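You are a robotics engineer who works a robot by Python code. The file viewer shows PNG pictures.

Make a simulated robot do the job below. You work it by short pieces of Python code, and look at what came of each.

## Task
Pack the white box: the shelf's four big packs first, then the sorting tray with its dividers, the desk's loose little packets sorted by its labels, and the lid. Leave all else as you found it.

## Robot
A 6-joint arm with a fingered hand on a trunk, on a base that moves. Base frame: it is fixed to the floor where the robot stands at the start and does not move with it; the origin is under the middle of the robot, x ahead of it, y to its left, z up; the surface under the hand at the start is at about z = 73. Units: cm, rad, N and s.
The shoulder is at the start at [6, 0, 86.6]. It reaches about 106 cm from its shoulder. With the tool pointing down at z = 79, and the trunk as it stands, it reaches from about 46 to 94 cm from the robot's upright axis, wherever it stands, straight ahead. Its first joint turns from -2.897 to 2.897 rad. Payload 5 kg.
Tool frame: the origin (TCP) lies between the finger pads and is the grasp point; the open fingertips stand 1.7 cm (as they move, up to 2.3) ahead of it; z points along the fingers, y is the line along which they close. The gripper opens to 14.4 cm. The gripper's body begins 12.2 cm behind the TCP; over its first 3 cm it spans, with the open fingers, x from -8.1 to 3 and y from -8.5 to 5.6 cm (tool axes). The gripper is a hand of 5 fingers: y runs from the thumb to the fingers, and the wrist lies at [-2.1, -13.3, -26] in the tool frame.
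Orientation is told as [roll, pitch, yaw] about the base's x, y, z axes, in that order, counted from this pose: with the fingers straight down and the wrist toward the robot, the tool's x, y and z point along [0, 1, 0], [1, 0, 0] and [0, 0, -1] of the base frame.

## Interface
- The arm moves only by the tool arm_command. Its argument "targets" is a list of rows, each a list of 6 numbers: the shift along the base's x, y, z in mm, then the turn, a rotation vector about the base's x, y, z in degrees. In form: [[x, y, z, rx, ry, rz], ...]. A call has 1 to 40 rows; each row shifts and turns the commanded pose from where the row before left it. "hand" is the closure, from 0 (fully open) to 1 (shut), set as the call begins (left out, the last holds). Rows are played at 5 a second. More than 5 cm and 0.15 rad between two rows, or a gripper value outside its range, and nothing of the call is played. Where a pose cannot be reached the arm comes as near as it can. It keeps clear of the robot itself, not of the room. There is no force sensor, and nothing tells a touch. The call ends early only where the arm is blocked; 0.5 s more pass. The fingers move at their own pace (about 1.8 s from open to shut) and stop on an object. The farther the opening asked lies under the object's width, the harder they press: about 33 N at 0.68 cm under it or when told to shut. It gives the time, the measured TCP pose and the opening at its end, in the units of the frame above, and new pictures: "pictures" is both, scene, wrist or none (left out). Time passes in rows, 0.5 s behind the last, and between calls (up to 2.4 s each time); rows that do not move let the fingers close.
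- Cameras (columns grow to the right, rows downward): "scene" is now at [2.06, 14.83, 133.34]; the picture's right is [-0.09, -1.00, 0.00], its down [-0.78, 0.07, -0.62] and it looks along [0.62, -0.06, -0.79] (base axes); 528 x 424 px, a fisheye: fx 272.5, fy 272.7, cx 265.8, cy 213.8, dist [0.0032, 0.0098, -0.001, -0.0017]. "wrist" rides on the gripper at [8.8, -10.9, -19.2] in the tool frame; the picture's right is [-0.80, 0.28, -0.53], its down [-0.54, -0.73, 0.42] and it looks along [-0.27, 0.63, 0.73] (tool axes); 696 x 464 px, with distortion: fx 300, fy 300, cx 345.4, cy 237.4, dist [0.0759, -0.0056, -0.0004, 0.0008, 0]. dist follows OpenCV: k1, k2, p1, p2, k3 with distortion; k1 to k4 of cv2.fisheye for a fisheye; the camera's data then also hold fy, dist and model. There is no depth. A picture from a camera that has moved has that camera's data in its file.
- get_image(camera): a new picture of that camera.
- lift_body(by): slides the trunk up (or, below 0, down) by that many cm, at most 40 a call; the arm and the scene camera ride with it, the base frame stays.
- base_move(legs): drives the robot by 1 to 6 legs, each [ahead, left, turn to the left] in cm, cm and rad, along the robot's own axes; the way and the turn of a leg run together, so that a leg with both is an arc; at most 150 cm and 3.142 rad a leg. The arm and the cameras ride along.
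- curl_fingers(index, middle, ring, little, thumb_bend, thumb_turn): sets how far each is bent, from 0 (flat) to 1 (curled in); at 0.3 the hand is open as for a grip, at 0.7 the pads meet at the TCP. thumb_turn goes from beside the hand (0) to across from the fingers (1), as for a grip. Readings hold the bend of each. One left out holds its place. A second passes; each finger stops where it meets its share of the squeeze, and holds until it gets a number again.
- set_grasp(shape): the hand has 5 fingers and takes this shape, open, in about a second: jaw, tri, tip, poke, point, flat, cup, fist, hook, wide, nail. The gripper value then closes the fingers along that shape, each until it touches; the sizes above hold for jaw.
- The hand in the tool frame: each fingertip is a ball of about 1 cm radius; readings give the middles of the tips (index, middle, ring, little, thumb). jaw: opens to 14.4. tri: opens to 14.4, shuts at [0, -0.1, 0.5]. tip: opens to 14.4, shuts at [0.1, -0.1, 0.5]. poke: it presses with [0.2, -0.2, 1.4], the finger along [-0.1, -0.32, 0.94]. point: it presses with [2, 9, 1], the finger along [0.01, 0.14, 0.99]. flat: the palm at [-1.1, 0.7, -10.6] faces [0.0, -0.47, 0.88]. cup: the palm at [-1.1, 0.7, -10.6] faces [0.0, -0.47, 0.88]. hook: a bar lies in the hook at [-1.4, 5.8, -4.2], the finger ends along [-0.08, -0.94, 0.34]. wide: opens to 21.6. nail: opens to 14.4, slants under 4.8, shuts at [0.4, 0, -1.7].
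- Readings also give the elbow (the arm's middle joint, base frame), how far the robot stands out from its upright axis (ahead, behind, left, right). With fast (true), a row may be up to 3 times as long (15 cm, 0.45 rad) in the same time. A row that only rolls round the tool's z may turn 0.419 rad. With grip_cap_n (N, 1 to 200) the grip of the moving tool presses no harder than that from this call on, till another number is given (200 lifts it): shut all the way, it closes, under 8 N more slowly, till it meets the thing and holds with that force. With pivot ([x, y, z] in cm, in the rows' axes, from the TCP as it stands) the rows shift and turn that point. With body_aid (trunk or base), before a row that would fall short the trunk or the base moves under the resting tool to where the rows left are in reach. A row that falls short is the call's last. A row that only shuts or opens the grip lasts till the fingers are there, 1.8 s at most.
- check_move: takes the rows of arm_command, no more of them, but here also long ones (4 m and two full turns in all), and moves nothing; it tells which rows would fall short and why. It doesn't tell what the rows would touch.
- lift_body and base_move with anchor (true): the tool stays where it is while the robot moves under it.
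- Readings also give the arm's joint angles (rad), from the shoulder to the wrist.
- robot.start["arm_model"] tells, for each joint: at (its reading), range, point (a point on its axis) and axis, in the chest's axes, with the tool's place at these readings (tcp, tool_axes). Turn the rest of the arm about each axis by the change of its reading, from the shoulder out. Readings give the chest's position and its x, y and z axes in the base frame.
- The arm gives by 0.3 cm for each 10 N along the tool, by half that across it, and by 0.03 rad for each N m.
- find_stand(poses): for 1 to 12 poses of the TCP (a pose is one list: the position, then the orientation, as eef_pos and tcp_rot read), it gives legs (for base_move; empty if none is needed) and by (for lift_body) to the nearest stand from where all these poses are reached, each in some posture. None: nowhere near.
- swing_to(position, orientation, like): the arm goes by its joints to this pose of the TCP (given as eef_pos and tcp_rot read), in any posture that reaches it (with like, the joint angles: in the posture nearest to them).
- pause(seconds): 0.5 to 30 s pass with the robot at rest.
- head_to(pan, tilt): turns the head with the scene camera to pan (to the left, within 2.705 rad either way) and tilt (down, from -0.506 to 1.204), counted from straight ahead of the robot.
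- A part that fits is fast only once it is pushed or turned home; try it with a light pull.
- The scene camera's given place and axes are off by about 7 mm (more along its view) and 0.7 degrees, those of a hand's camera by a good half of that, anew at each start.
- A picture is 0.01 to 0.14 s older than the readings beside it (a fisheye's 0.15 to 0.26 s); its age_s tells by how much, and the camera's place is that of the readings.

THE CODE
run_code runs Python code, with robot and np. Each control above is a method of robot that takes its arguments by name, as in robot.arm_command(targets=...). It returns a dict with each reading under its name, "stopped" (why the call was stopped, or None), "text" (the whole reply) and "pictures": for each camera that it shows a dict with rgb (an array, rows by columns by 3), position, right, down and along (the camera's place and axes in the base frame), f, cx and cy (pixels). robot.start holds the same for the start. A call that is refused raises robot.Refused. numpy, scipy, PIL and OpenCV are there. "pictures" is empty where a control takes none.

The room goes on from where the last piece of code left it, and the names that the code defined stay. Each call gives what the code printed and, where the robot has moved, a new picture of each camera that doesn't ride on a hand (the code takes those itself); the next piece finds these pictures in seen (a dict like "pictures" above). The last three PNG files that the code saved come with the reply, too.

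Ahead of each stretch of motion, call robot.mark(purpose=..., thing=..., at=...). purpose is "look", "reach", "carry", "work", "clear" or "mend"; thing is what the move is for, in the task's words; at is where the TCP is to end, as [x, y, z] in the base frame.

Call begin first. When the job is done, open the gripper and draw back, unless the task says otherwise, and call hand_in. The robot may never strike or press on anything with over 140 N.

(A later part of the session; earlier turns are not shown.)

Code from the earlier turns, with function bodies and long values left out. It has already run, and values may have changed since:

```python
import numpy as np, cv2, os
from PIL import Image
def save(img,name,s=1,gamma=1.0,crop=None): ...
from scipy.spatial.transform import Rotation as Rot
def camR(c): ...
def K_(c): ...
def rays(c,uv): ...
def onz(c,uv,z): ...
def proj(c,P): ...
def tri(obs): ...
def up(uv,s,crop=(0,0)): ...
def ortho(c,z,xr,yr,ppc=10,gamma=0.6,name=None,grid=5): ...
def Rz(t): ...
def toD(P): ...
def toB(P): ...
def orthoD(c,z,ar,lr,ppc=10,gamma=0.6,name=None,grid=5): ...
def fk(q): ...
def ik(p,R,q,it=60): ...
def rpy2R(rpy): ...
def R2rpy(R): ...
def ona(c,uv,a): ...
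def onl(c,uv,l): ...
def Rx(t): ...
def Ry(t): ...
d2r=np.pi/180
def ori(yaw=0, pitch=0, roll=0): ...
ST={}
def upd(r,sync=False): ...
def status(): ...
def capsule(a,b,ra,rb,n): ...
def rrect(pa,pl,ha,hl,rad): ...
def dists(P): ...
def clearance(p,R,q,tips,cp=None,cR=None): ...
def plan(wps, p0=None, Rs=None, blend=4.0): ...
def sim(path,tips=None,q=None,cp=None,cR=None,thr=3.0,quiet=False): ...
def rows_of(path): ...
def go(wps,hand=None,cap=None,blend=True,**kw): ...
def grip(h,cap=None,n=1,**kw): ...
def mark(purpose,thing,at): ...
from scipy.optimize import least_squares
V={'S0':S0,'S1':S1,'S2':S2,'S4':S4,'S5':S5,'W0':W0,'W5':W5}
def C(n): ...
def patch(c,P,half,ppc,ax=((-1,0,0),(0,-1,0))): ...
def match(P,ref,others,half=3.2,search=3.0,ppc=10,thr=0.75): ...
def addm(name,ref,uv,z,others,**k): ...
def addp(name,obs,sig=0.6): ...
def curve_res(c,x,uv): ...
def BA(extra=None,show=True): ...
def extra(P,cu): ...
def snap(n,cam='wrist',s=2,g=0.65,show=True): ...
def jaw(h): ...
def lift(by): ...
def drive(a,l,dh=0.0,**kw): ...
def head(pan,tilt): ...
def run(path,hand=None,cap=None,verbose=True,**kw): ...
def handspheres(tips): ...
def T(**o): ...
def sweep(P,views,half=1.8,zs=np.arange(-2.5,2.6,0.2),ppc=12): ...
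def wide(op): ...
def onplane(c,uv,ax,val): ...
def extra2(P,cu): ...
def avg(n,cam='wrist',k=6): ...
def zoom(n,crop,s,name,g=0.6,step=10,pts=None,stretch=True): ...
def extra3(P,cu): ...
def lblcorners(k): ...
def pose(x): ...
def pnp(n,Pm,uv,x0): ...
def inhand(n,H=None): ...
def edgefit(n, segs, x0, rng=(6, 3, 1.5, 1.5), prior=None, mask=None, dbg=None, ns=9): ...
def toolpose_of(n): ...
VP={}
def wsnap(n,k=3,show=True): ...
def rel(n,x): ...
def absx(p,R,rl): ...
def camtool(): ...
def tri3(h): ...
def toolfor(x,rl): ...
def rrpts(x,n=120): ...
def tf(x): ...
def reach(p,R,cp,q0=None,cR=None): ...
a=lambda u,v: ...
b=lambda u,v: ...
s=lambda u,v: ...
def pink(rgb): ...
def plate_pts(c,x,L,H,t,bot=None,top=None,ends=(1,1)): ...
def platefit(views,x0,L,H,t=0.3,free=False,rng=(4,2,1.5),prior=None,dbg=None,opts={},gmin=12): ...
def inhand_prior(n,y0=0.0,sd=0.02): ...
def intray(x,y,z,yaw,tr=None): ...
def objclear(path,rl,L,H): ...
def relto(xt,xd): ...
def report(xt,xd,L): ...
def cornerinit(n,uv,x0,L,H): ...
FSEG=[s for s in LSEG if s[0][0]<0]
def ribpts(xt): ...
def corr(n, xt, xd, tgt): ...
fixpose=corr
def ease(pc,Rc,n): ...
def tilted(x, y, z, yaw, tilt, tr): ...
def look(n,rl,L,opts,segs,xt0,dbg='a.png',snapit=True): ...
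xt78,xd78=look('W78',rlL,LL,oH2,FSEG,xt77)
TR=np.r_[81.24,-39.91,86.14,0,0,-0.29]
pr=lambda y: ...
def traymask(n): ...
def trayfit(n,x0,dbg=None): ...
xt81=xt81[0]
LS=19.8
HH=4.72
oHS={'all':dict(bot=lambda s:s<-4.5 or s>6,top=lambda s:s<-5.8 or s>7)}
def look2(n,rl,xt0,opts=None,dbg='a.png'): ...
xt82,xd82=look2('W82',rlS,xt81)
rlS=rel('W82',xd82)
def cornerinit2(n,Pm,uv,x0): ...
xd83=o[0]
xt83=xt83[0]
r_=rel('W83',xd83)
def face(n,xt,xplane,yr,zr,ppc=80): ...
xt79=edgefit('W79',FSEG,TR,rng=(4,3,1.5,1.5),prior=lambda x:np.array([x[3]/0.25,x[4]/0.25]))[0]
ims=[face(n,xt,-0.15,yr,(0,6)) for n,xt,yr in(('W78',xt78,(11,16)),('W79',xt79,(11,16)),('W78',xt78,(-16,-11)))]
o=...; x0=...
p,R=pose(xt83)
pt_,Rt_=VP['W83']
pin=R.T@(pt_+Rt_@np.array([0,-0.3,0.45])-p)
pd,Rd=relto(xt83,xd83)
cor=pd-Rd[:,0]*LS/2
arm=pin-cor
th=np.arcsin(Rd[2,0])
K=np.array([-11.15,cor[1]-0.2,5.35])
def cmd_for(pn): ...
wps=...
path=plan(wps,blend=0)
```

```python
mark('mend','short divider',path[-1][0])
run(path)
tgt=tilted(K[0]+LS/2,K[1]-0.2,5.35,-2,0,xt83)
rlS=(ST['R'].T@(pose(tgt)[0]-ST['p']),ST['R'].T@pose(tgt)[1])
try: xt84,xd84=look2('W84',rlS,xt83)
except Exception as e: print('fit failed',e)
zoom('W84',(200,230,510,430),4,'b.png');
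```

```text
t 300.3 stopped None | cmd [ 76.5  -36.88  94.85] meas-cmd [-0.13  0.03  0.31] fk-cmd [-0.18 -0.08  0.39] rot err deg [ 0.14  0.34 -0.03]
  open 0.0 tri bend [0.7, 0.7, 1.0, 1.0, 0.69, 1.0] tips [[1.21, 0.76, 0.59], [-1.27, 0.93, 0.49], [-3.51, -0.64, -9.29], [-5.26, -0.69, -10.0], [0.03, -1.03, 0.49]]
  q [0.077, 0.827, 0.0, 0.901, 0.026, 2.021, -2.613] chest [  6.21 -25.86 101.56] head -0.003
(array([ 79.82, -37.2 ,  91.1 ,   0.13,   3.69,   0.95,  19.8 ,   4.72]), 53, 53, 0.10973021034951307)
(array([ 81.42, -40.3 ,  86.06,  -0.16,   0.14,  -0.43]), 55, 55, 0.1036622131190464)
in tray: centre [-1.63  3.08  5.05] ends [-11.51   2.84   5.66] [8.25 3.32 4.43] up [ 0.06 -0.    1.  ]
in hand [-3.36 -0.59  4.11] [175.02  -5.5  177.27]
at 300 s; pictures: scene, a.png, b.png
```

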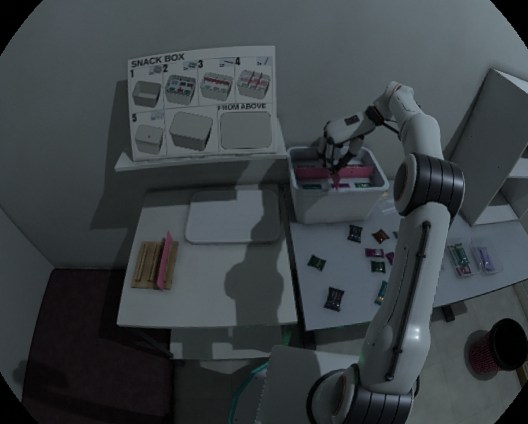

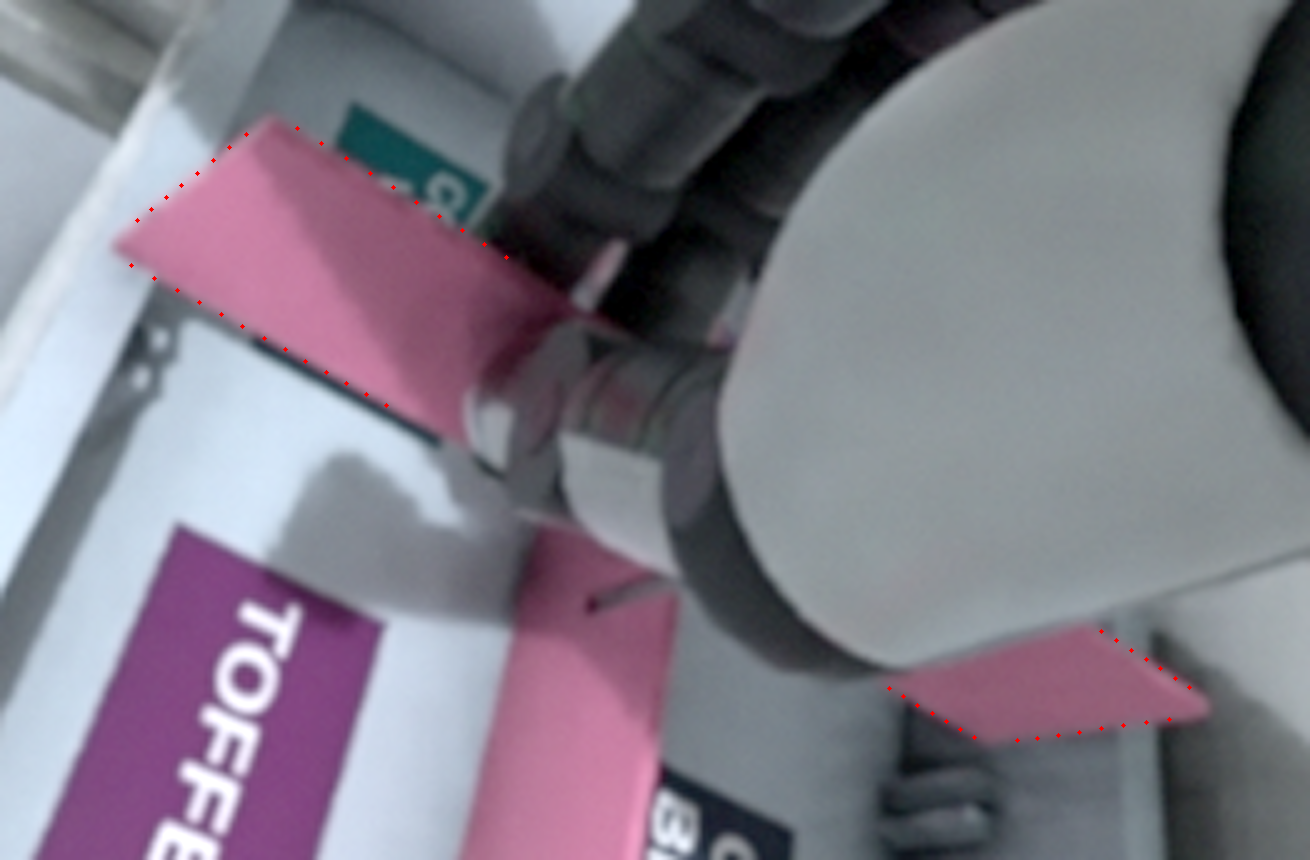

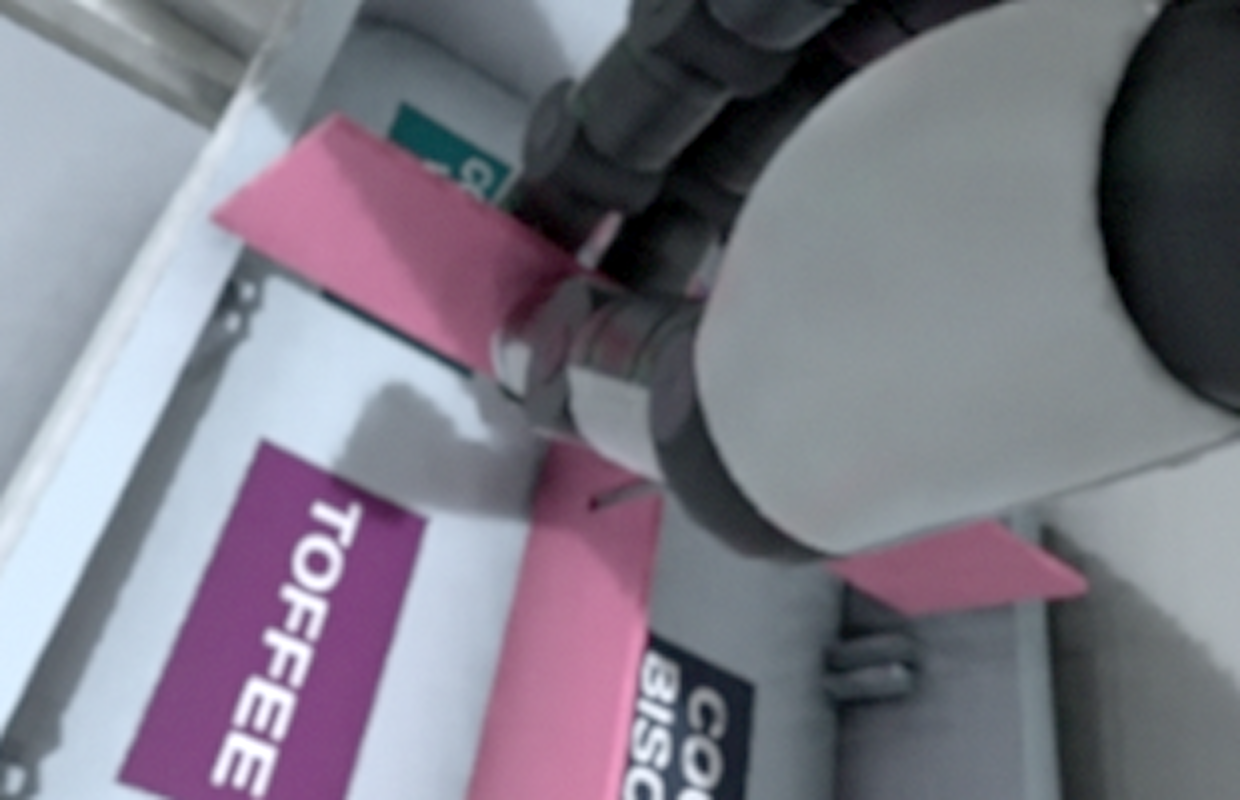

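```python
def longfit(n,xt):
    p,R=pose(xt); x0=intray(0,0,0,-90,xt)
    pri=lambda y:np.r_[(R.T@(y[:3]-p))[1:]/[0.01,0.03],(R.T@pose(y)[1][:,0])[2]/0.001]
    o=platefit([n],x0,28.05,HH,rng=(5,3,2,1.5),opts={'all':dict(bot=lambda s:longfit.r[0]<s<longfit.r[1],top=lambda s:longfit.r[0]<s<longfit.r[1],ends=(0,0))},gmin=8,prior=pri)
    pd,Rd=relto(xt,o[0]); print(n,'long: bottom x %.2f top x %.2f'%(pd[0],pd[0]+HH*Rd[0,2]),o[1:4]); return pd[0],pd[0]+HH*Rd[0,2]
longfit.r=(-1,12)
b_,t_=longfit('W84',xt84)
ims=[face('W84',xt84,b_+(t_-b_)*0.7-0.15,(1,5.5),(0,6)),face('W84',xt84,9.55,(1,5.5),(-0.5,5.5)),face('W83',xt83,9.55,(1,5.5),(-0.5,5.5)),face('W82',xt82,9.55,(1,5.5),(-0.5,5.5))]
Image.fromarray(np.hstack(ims)).save('a.png')
def topview(n,xt,z,xr,yr,ppc=80):
    p,R=pose(xt); ys=np.arange(yr[1],yr[0],-1/ppc); xs=np.arange(xr[1],xr[0],-1/ppc); X,Y=np.meshgrid(xs,ys,indexing='ij')
    uv=proj(C(n),p+np.c_[X.ravel(),Y.ravel(),np.full(X.size,z)]@R.T).astype(np.float32).reshape(len(xs),len(ys),2)
    im=cv2.remap(V[n]['rgb'],uv[...,0],uv[...,1],cv2.INTER_CUBIC).astype(np.float32); im=(im/255)**0.6; lo,hi=np.percentile(im,[0.5,99.5]); im=np.ascontiguousarray(((im-lo)/(hi-lo)).clip(0,1)*255).astype(np.uint8)
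    for y in np.arange(np.ceil(yr[0]*2)/2,yr[1],0.5):
        u=int((yr[1]-y)*ppc); cv2.line(im,(u,0),(u,14),(255,255,0),1); cv2.line(im,(u,im.shape[0]-40),(u,im.shape[0]),(255,255,0),1)
        if y==round(y): cv2.putText(im,'%g'%y,(u+2,28),0,0.5,(255,255,0),1)
    for x in np.arange(np.ceil(xr[0]),xr[1],1):
        v=int((xr[1]-x)*ppc); cv2.line(im,(0,v),(14,v),(255,255,0),1); cv2.putText(im,'%g'%x,(16,v),0,0.5,(255,255,0),1)
    return im
Image.fromarray(np.vstack([np.hstack([topview(n,xt,2.5,(-11.5,-8),yr) for n,xt in(('W81',xt81),('W82',xt82),('W83',xt83),('W84',xt84))]) for yr in((1,5.5),(-8,-3.5))])).save('b.png')
```

```text
W84 long: bottom x -0.01 top x 0.30 (20, 20, 0.04796159433844759)
at 300 s; pictures: a.png, b.png
```

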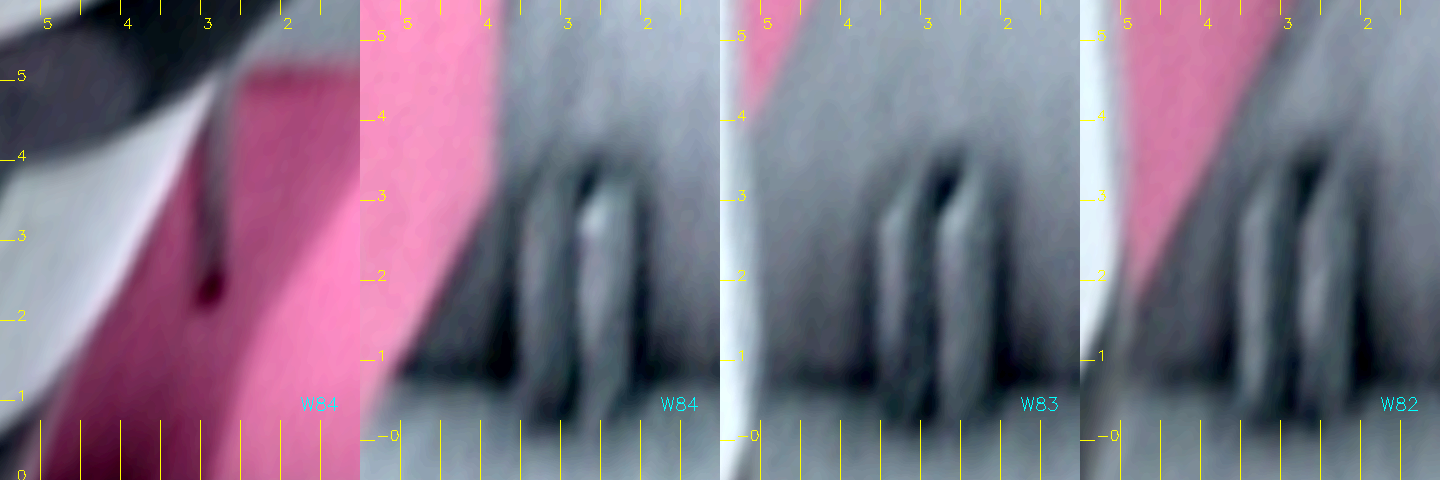

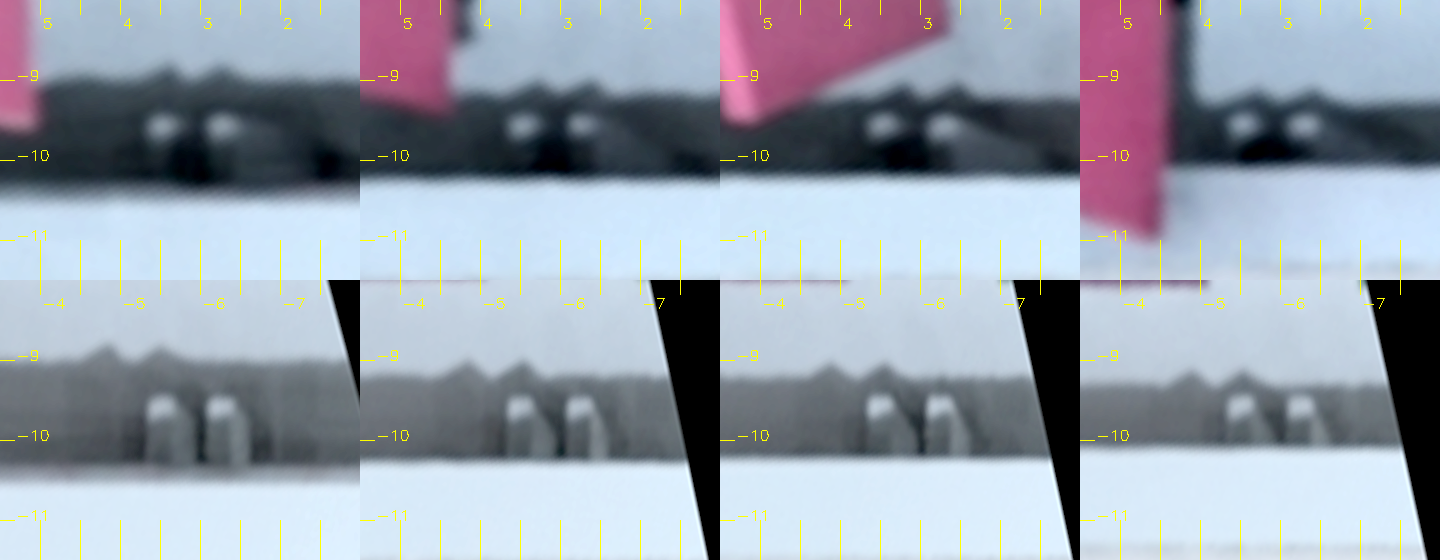

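```python
LS=19.95; HH=4.75
o=platefit(['W84'],xd84[:6],LS,HH,rng=(4,2,1.5),opts=oHS,gmin=8); xd84=o[0]; report(xt84,xd84,LS)
rlS=rel('W84',xd84)
pa,Ra=fixpose('W84',xt84,xd84,tilted(-1.45,3.05,5.6,0.7,-1.5,xt84))
pc,Rc=fixpose('W84',xt84,xd84,tilted(0.1,2.87,5.05,0,0,xt84))
dz=np.array([0,0,0.15])   # the arm is pressed up by about this much now
path=plan([(pa+dz,Ra,0.5),(np.r_[pc[:2],pc[2]+0.55]+dz,Rc,0.6),(pc+dz,Rc,0.4)],blend=0); print(len(path))
mark('carry','short divider',pc-[0,0,5])
run(path)
xt85,xd85=look2('W85',rlS,xt84)
b_,t_=longfit('W85',xt85)
Image.fromarray(face('W85',xt85,b_+(t_-b_)*0.6-0.15,(1,5.5),(0,6))).save('b.png')
```

```text
in tray: centre [-1.53  3.16  4.9 ] ends [-11.49   2.92   5.52] [8.42 3.4  4.28] up [ 0.06 -0.    1.  ]
6
t 301.8 stopped None | cmd [ 77.88 -37.07  94.92] meas-cmd [-0.11 -0.05 -0.15] fk-cmd [-0.05 -0.    0.12] rot err deg [-0.04  0.22  0.11]
  open 0.0 tri bend [0.7, 0.7, 1.0, 1.0, 0.69, 1.0] tips [[1.21, 0.76, 0.59], [-1.27, 0.93, 0.49], [-3.51, -0.64, -9.29], [-5.26, -0.69, -10.0], [0.03, -1.03, 0.49]]
  q [0.079, 0.808, 0.0, 0.935, 0.098, 1.92, -2.595] chest [  6.26 -25.86 101.54] head -0.003
(array([ 81.71, -37.35,  91.  ,   0.07,  -0.51,  -0.41,  19.95,   4.75]), 52, 53, 0.10164755260711728)
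(array([ 81.39, -40.25,  86.08,  -0.12,   0.01,  -0.45]), 69, 69, 0.08838759203365552)
in tray: centre [0.3  2.89 4.93] ends [-9.68  2.88  4.84] [10.27  2.89  5.02] up [-0.01 -0.    1.  ]
in hand [-3.58 -0.35  4.1 ] [175.39  -4.99 177.32]
W85 long: bottom x -0.01 top x 0.29 (23, 23, 0.0386658625261368)
at 302 s; pictures: scene, a.png, b.png
```

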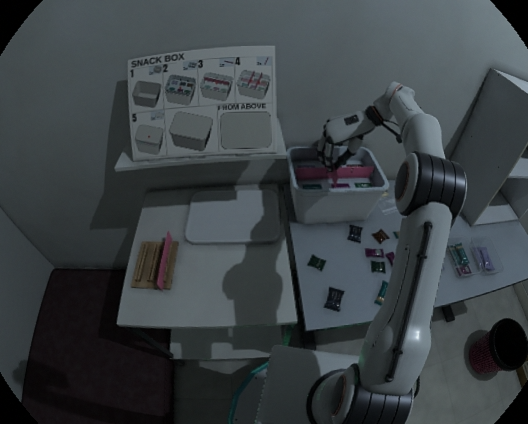

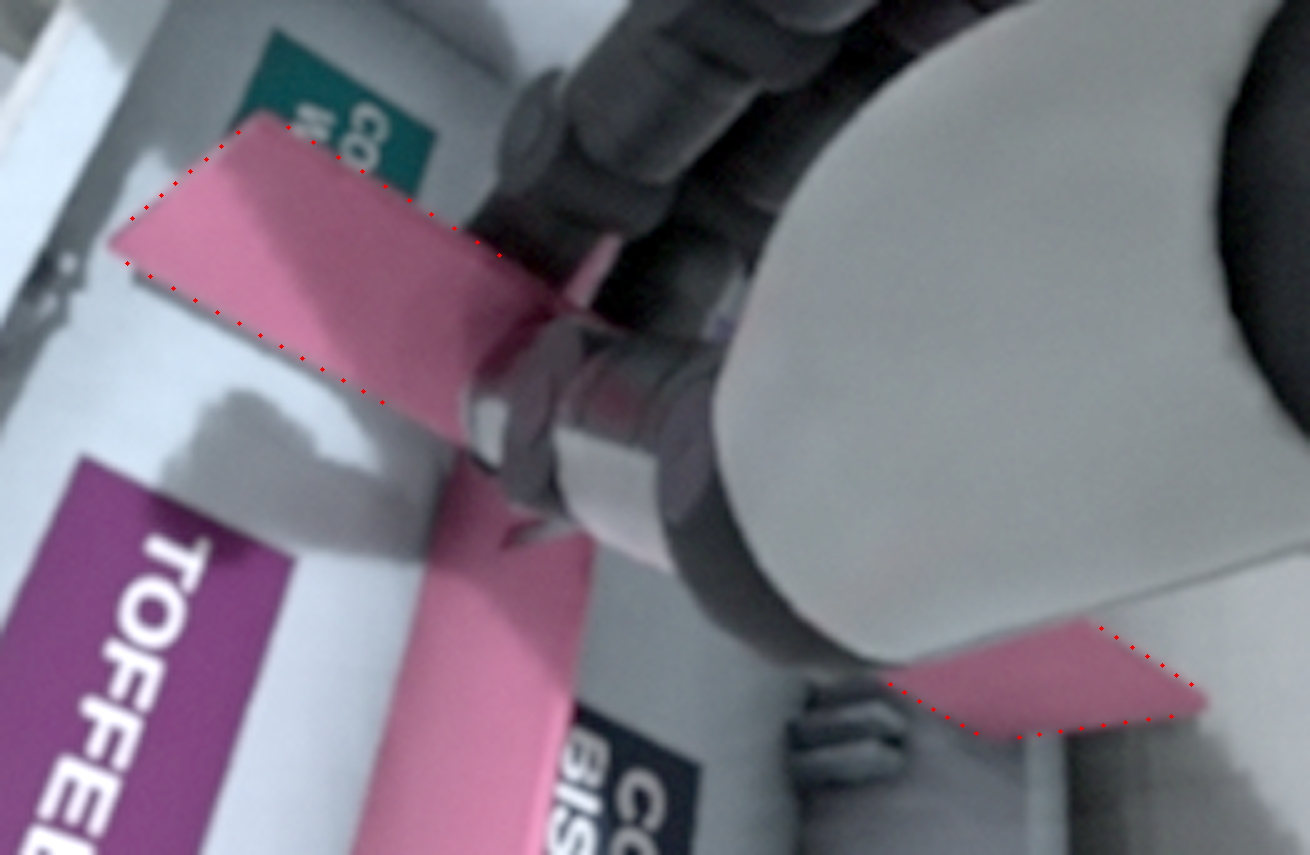

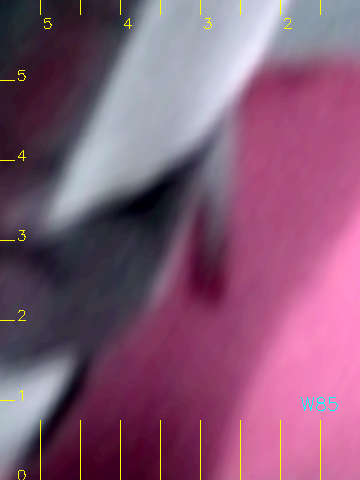

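```python
rlS=rel('W85',xd85); p0=ST['pc'].copy()
run([(p0+[0,0,-z],ST['Rc']) for z in (0.25,0.5,0.75)])
xt86,xd86=look2('W86',rlS,xt85)
b_,t_=longfit('W86',xt86)
```

```text
t 302.6 stopped None | cmd [ 77.88 -37.07  94.17] meas-cmd [-0.04 -0.03  0.01] fk-cmd [-0.09 -0.    0.12] rot err deg [0.07 0.1  0.1 ]
  open 0.0 tri bend [0.7, 0.7, 1.0, 1.0, 0.69, 1.0] tips [[1.21, 0.76, 0.59], [-1.27, 0.93, 0.49], [-3.51, -0.64, -9.29], [-5.26, -0.69, -10.0], [0.03, -1.03, 0.49]]
  q [0.079, 0.808, 0.0, 0.953, 0.108, 1.899, -2.597] chest [  6.25 -25.86 101.54] head -0.003
(array([ 81.72, -37.31,  90.33,  -0.54,  -0.66,  -0.64,  19.95,   4.75]), 53, 53, 0.12953937740122262)
(array([ 81.41, -40.23,  86.15,  -0.12,   0.09,  -0.42]), 65, 65, 0.08878395153697449)
in tray: centre [0.28 2.92 4.19] ends [-9.69  2.96  4.06] [10.26  2.88  4.32] up [-0.01  0.01  1.  ]
in hand [-3.51 -0.33  4.18] [174.66  -4.93 177.54]
W86 long: bottom x -0.01 top x 0.25 (23, 23, 0.08761878589753348)
at 303 s; pictures: scene, a.png
```

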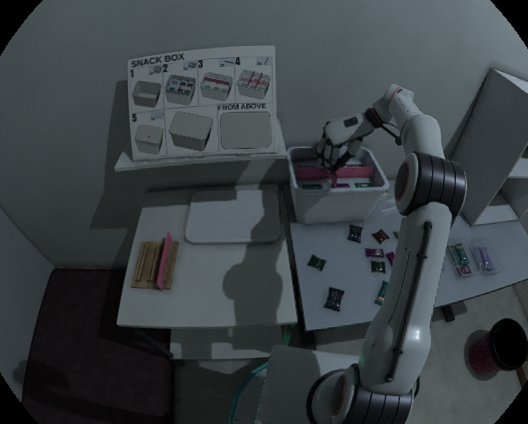

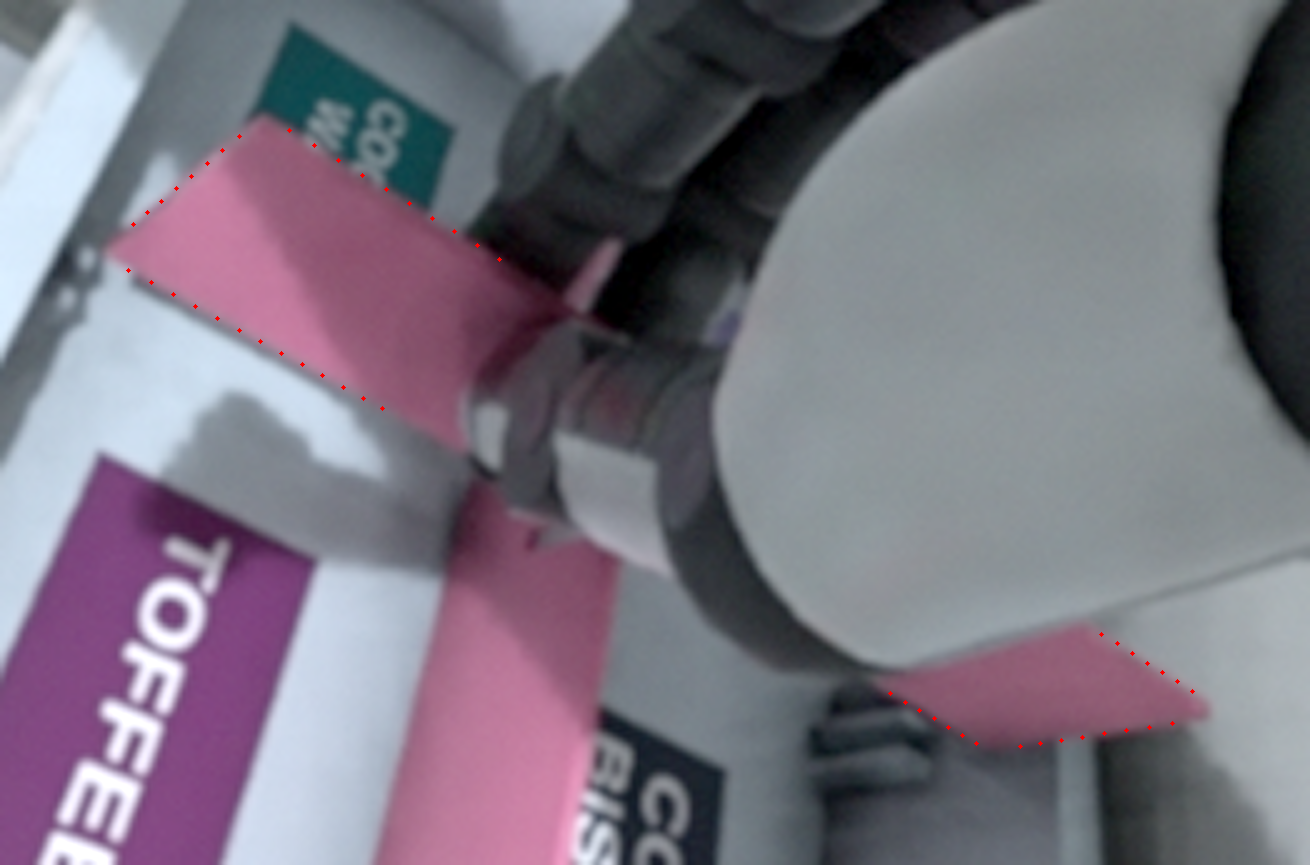

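```python
rlS=rel('W86',xd86)
path=[fixpose('W86',xt86,xd86,tilted(x,y,z,-0.2,0.3,xt86)) for x,y,z in((0.12,2.90,4.0),(0.02,2.92,3.7),(0.02,3.03,3.25),(0.06,3.04,2.85))]
run(path)
xt87,xd87=look2('W87',rlS,xt86)
b_,t_=longfit('W87',xt87)
zoom('W87',(200,240,490,430),5,'b.png');
```

```text
t 303.8 stopped None | cmd [ 77.69 -36.98  92.86] meas-cmd [-0.02  0.01  0.03] fk-cmd [-0.07  0.07  0.11] rot err deg [ 0.02  0.26 -0.03]
  open 0.1 tri bend [0.7, 0.7, 1.0, 1.0, 0.69, 1.0] tips [[1.21, 0.76, 0.59], [-1.2, 0.83, 0.43], [-3.51, -0.64, -9.29], [-5.26, -0.69, -10.0], [0.04, -1.08, 0.29]]
  q [0.08, 0.82, 0.0, 0.969, 0.12, 1.887, -2.604] chest [  6.25 -25.86 101.55] head -0.003
(array([ 81.48, -37.26,  89.12,   0.59,  -1.43,  -2.08,  19.95,   4.75]), 53, 54, 0.12934196001358256)
(array([ 81.31, -40.14,  86.16,  -0.13,   0.26,  -0.42]), 61, 62, 0.10606740065253538)
in tray: centre [0.14 2.87 2.96] ends [-9.83  3.16  2.67] [10.1   2.58  3.25] up [-0.03 -0.01  1.  ]
in hand [-3.5  -0.43  4.05] [175.33  -3.45 178.75]
W87 long: bottom x -0.01 top x 0.27 (22, 22, 0.08355464524677142)
at 304 s; pictures: scene, a.png, b.png
```

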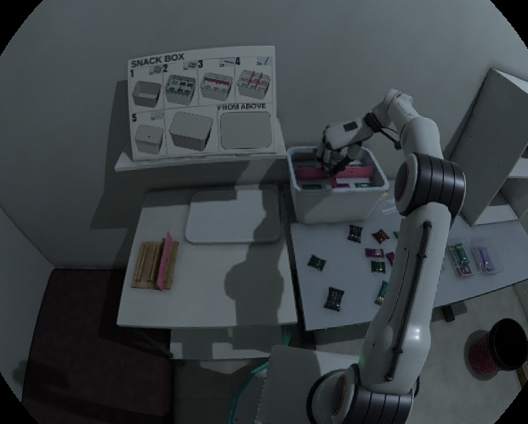

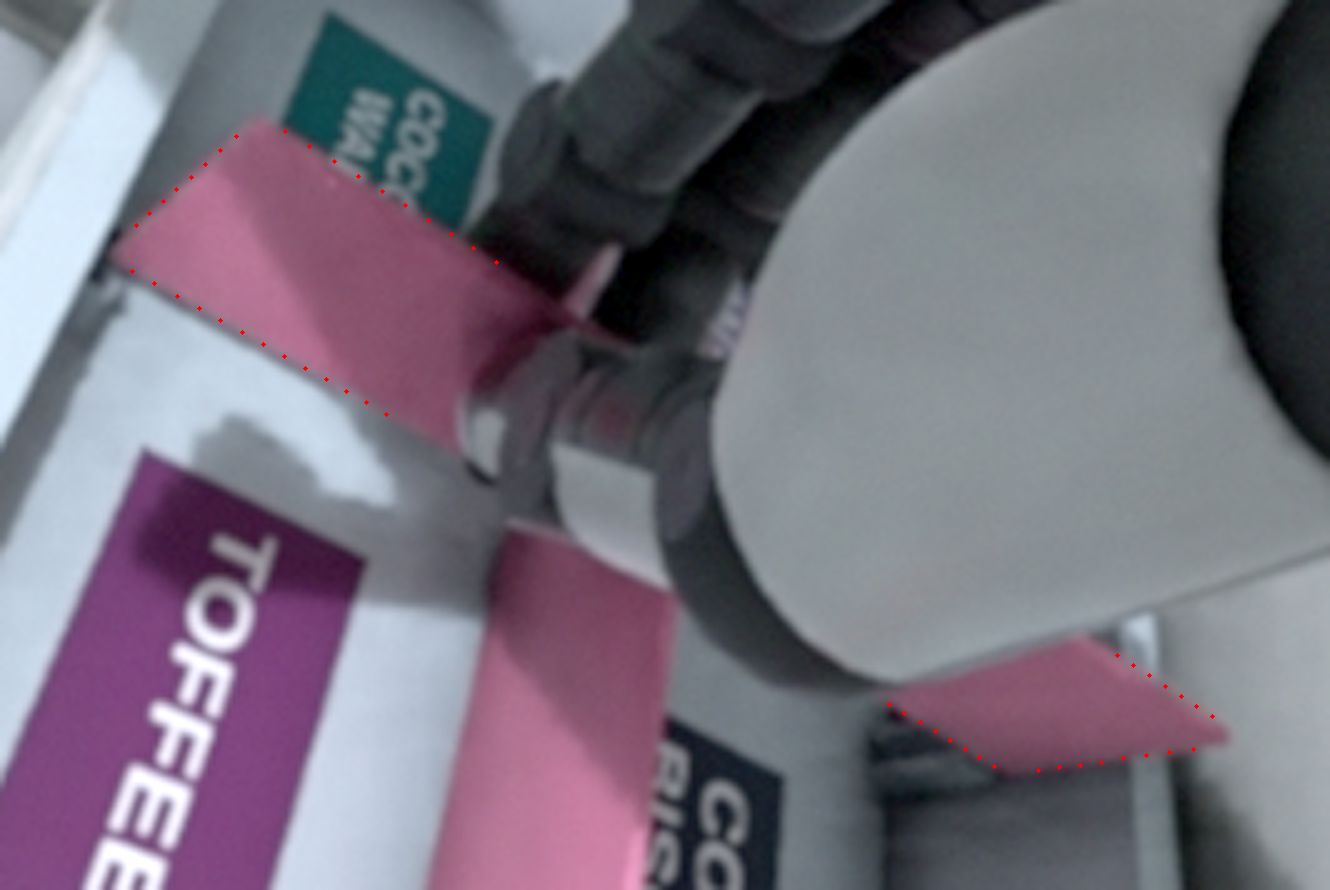

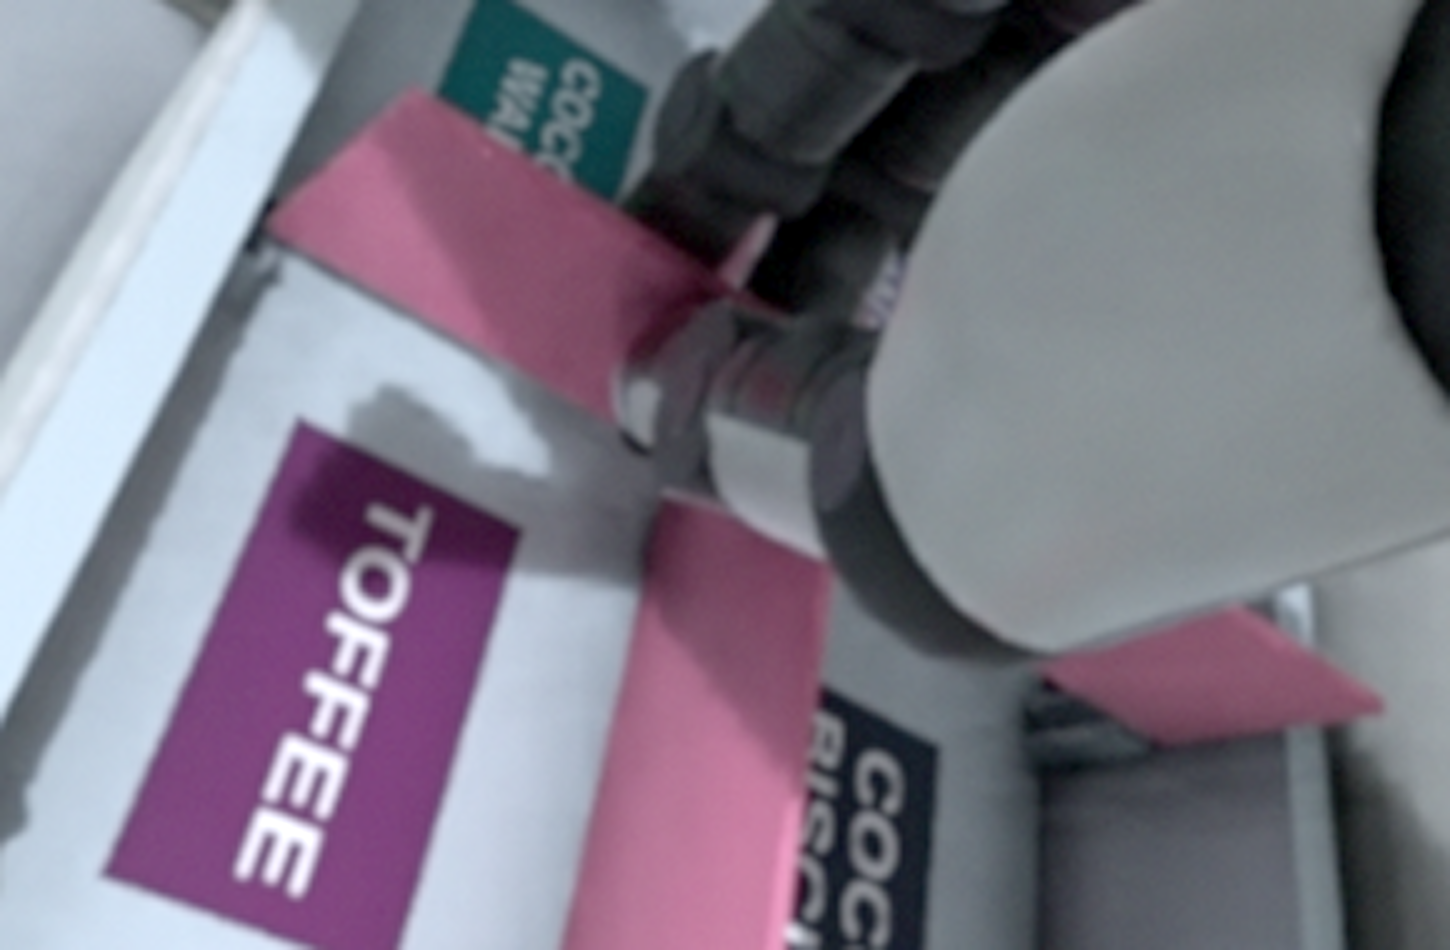

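```python
rlS=rel('W87',xd87)
path=[fixpose('W87',xt87,xd87,tilted(x,y,z,yw,tl,xt87)) for x,y,z,yw,tl in((0.12,2.86,2.85,-1.4,2.2),(0.12,2.86,2.65,-1.4,3.2),(0.12,2.95,2.6,-0.6,3.3),(0.12,3.07,2.6,0.3,3.3))]
run(path)
oHS2={'all':dict(bot=lambda s:-9.2<s<-4.5 or 6<s<9.2,top=lambda s:s<-5.8 or s>7)}
xt88,xd88=look2('W88',rlS,xt87,opts=oHS2)
b_,t_=longfit('W88',xt88)
zoom('W88',(225,260,285,320),14,'b.png'); zoom('W88',(395,350,485,410),12,'c.png');
```

```text
t 304.8 stopped None | cmd [ 77.56 -36.86  92.38] meas-cmd [-0.03 -0.15  0.04] fk-cmd [-0.06 -0.09  0.17] rot err deg [-0.19  0.14 -0.13]
  open 0.1 tri bend [0.7, 0.71, 1.0, 1.0, 0.69, 1.0] tips [[1.21, 0.76, 0.59], [-1.2, 0.83, 0.43], [-3.51, -0.64, -9.29], [-5.26, -0.69, -10.0], [0.04, -1.08, 0.29]]
  q [0.077, 0.801, 0.0, 1.005, 0.124, 1.857, -2.644] chest [  6.25 -25.86 101.54] head -0.003
(array([ 81.52, -37.3 ,  88.76,  -0.5 ,  -3.35,  -0.49,  19.95,   4.75]), 52, 52, 0.08465717454421647)
(array([ 81.37, -40.24,  86.11,  -0.06,   0.08,  -0.46]), 65, 65, 0.10847376687906354)
in tray: centre [0.13 2.94 2.65] ends [-9.83  2.94  2.05] [10.08  2.94  3.25] up [-0.06  0.01  1.  ]
in hand [-3.57 -0.49  4.06] [175.15  -3.25 179.01]
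W88 long: bottom x -0.01 top x 0.23 (22, 22, 0.06948217604761234)
at 305 s; pictures: scene, a.png, b.png, c.png
```

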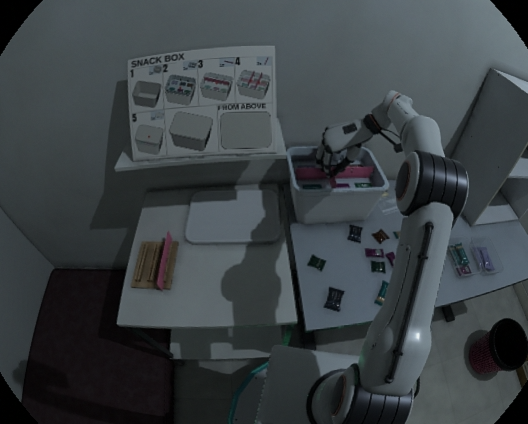

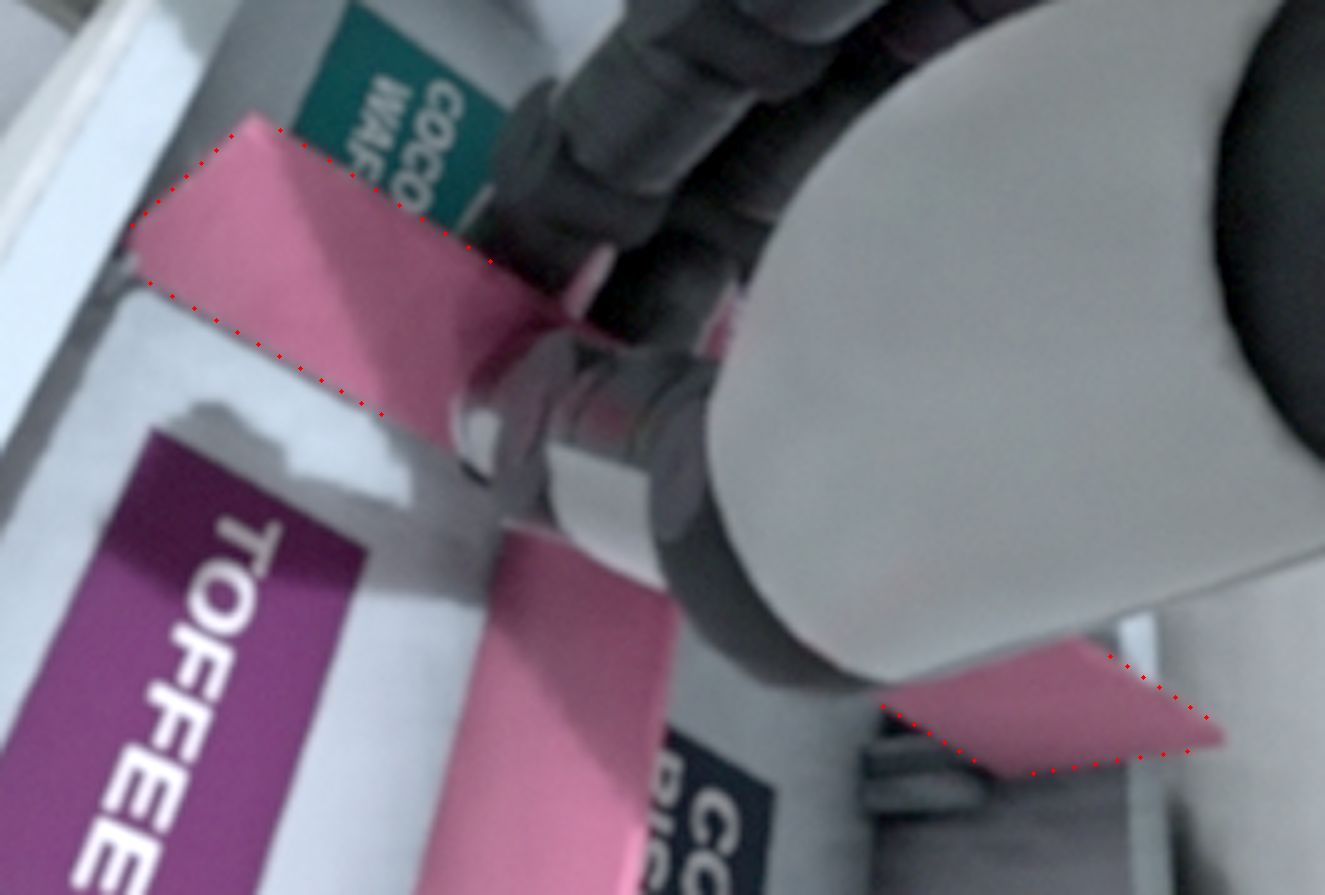

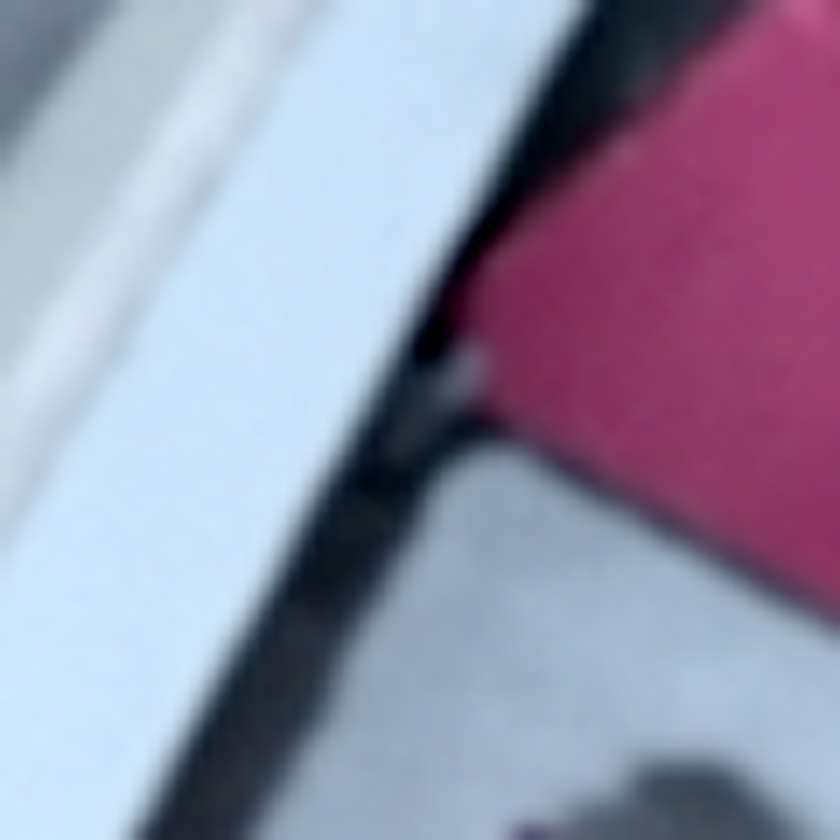

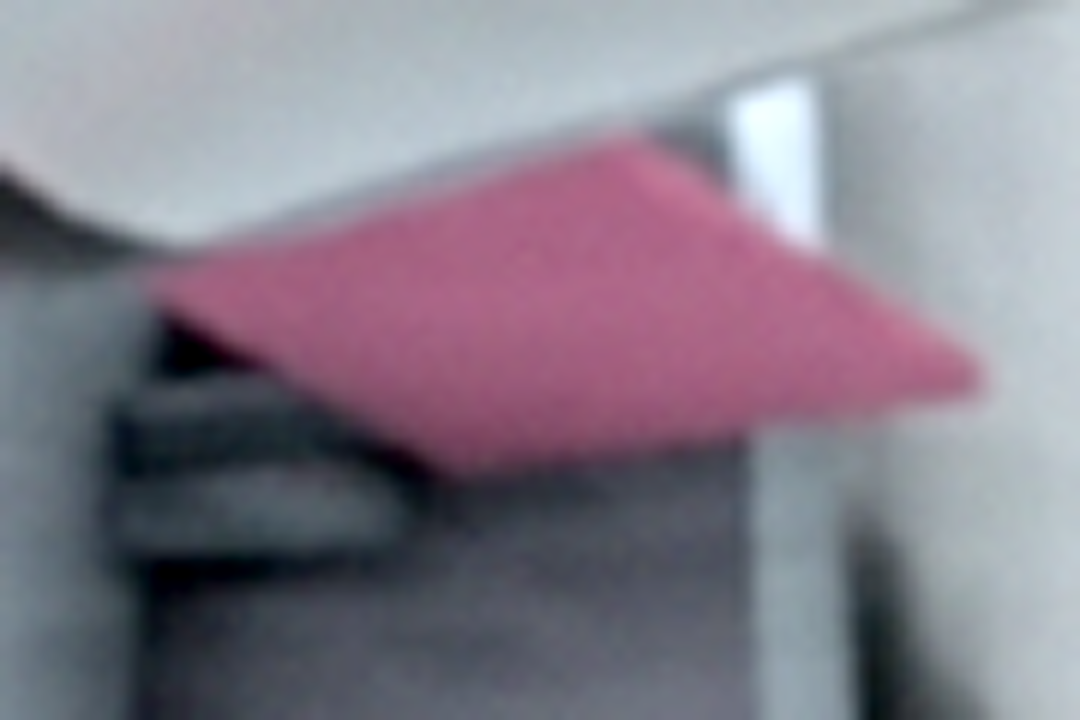

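```python
rlS=rel('W88',xd88)
path=[fixpose('W88',xt88,xd88,tilted(x,y,z,yw,tl,xt88)) for x,y,z,yw,tl in((0.10,2.98,2.45,0.1,2.0),(0.09,3.0,2.2,0.1,1.0),(0.07,3.0,1.95,0.1,0.2),(0.06,3.0,1.7,0.1,0))]
run(path)
xt89,xd89=look2('W89',rlS,xt88,opts=oHS2)
zoom('W89',(225,260,285,320),14,'b.png'); zoom('W89',(395,350,485,410),12,'c.png');
```

```text
t 305.9 stopped None | cmd [ 77.71 -36.84  91.67] meas-cmd [ 0.06 -0.07  0.04] fk-cmd [-0.04  0.    0.16] rot err deg [ 0.17  0.12 -0.19]
  open 0.07 tri bend [0.7, 0.7, 1.0, 1.0, 0.69, 1.0] tips [[1.21, 0.76, 0.59], [-1.2, 0.83, 0.43], [-3.51, -0.64, -9.29], [-5.26, -0.69, -10.0], [0.04, -1.08, 0.29]]
  q [0.072, 0.871, 0.0, 0.908, 0.075, 1.943, -2.623] chest [  6.26 -25.86 101.54] head -0.003
(array([ 81.45, -37.15,  87.69,  -1.18,   0.62,  -0.44,  19.95,   4.75]), 52, 52, 0.08825466386103847)
(array([ 81.38, -40.21,  86.1 ,  -0.06,   0.1 ,  -0.41]), 59, 61, 0.12290274398827082)
in tray: centre [0.05 3.05 1.59] ends [-9.93  3.06  1.68] [10.02  3.05  1.5 ] up [0.01 0.02 1.  ]
in hand [-3.46 -0.51  4.18] [173.65  -3.8  179.07]
at 306 s; pictures: scene, a.png, b.png, c.png
```

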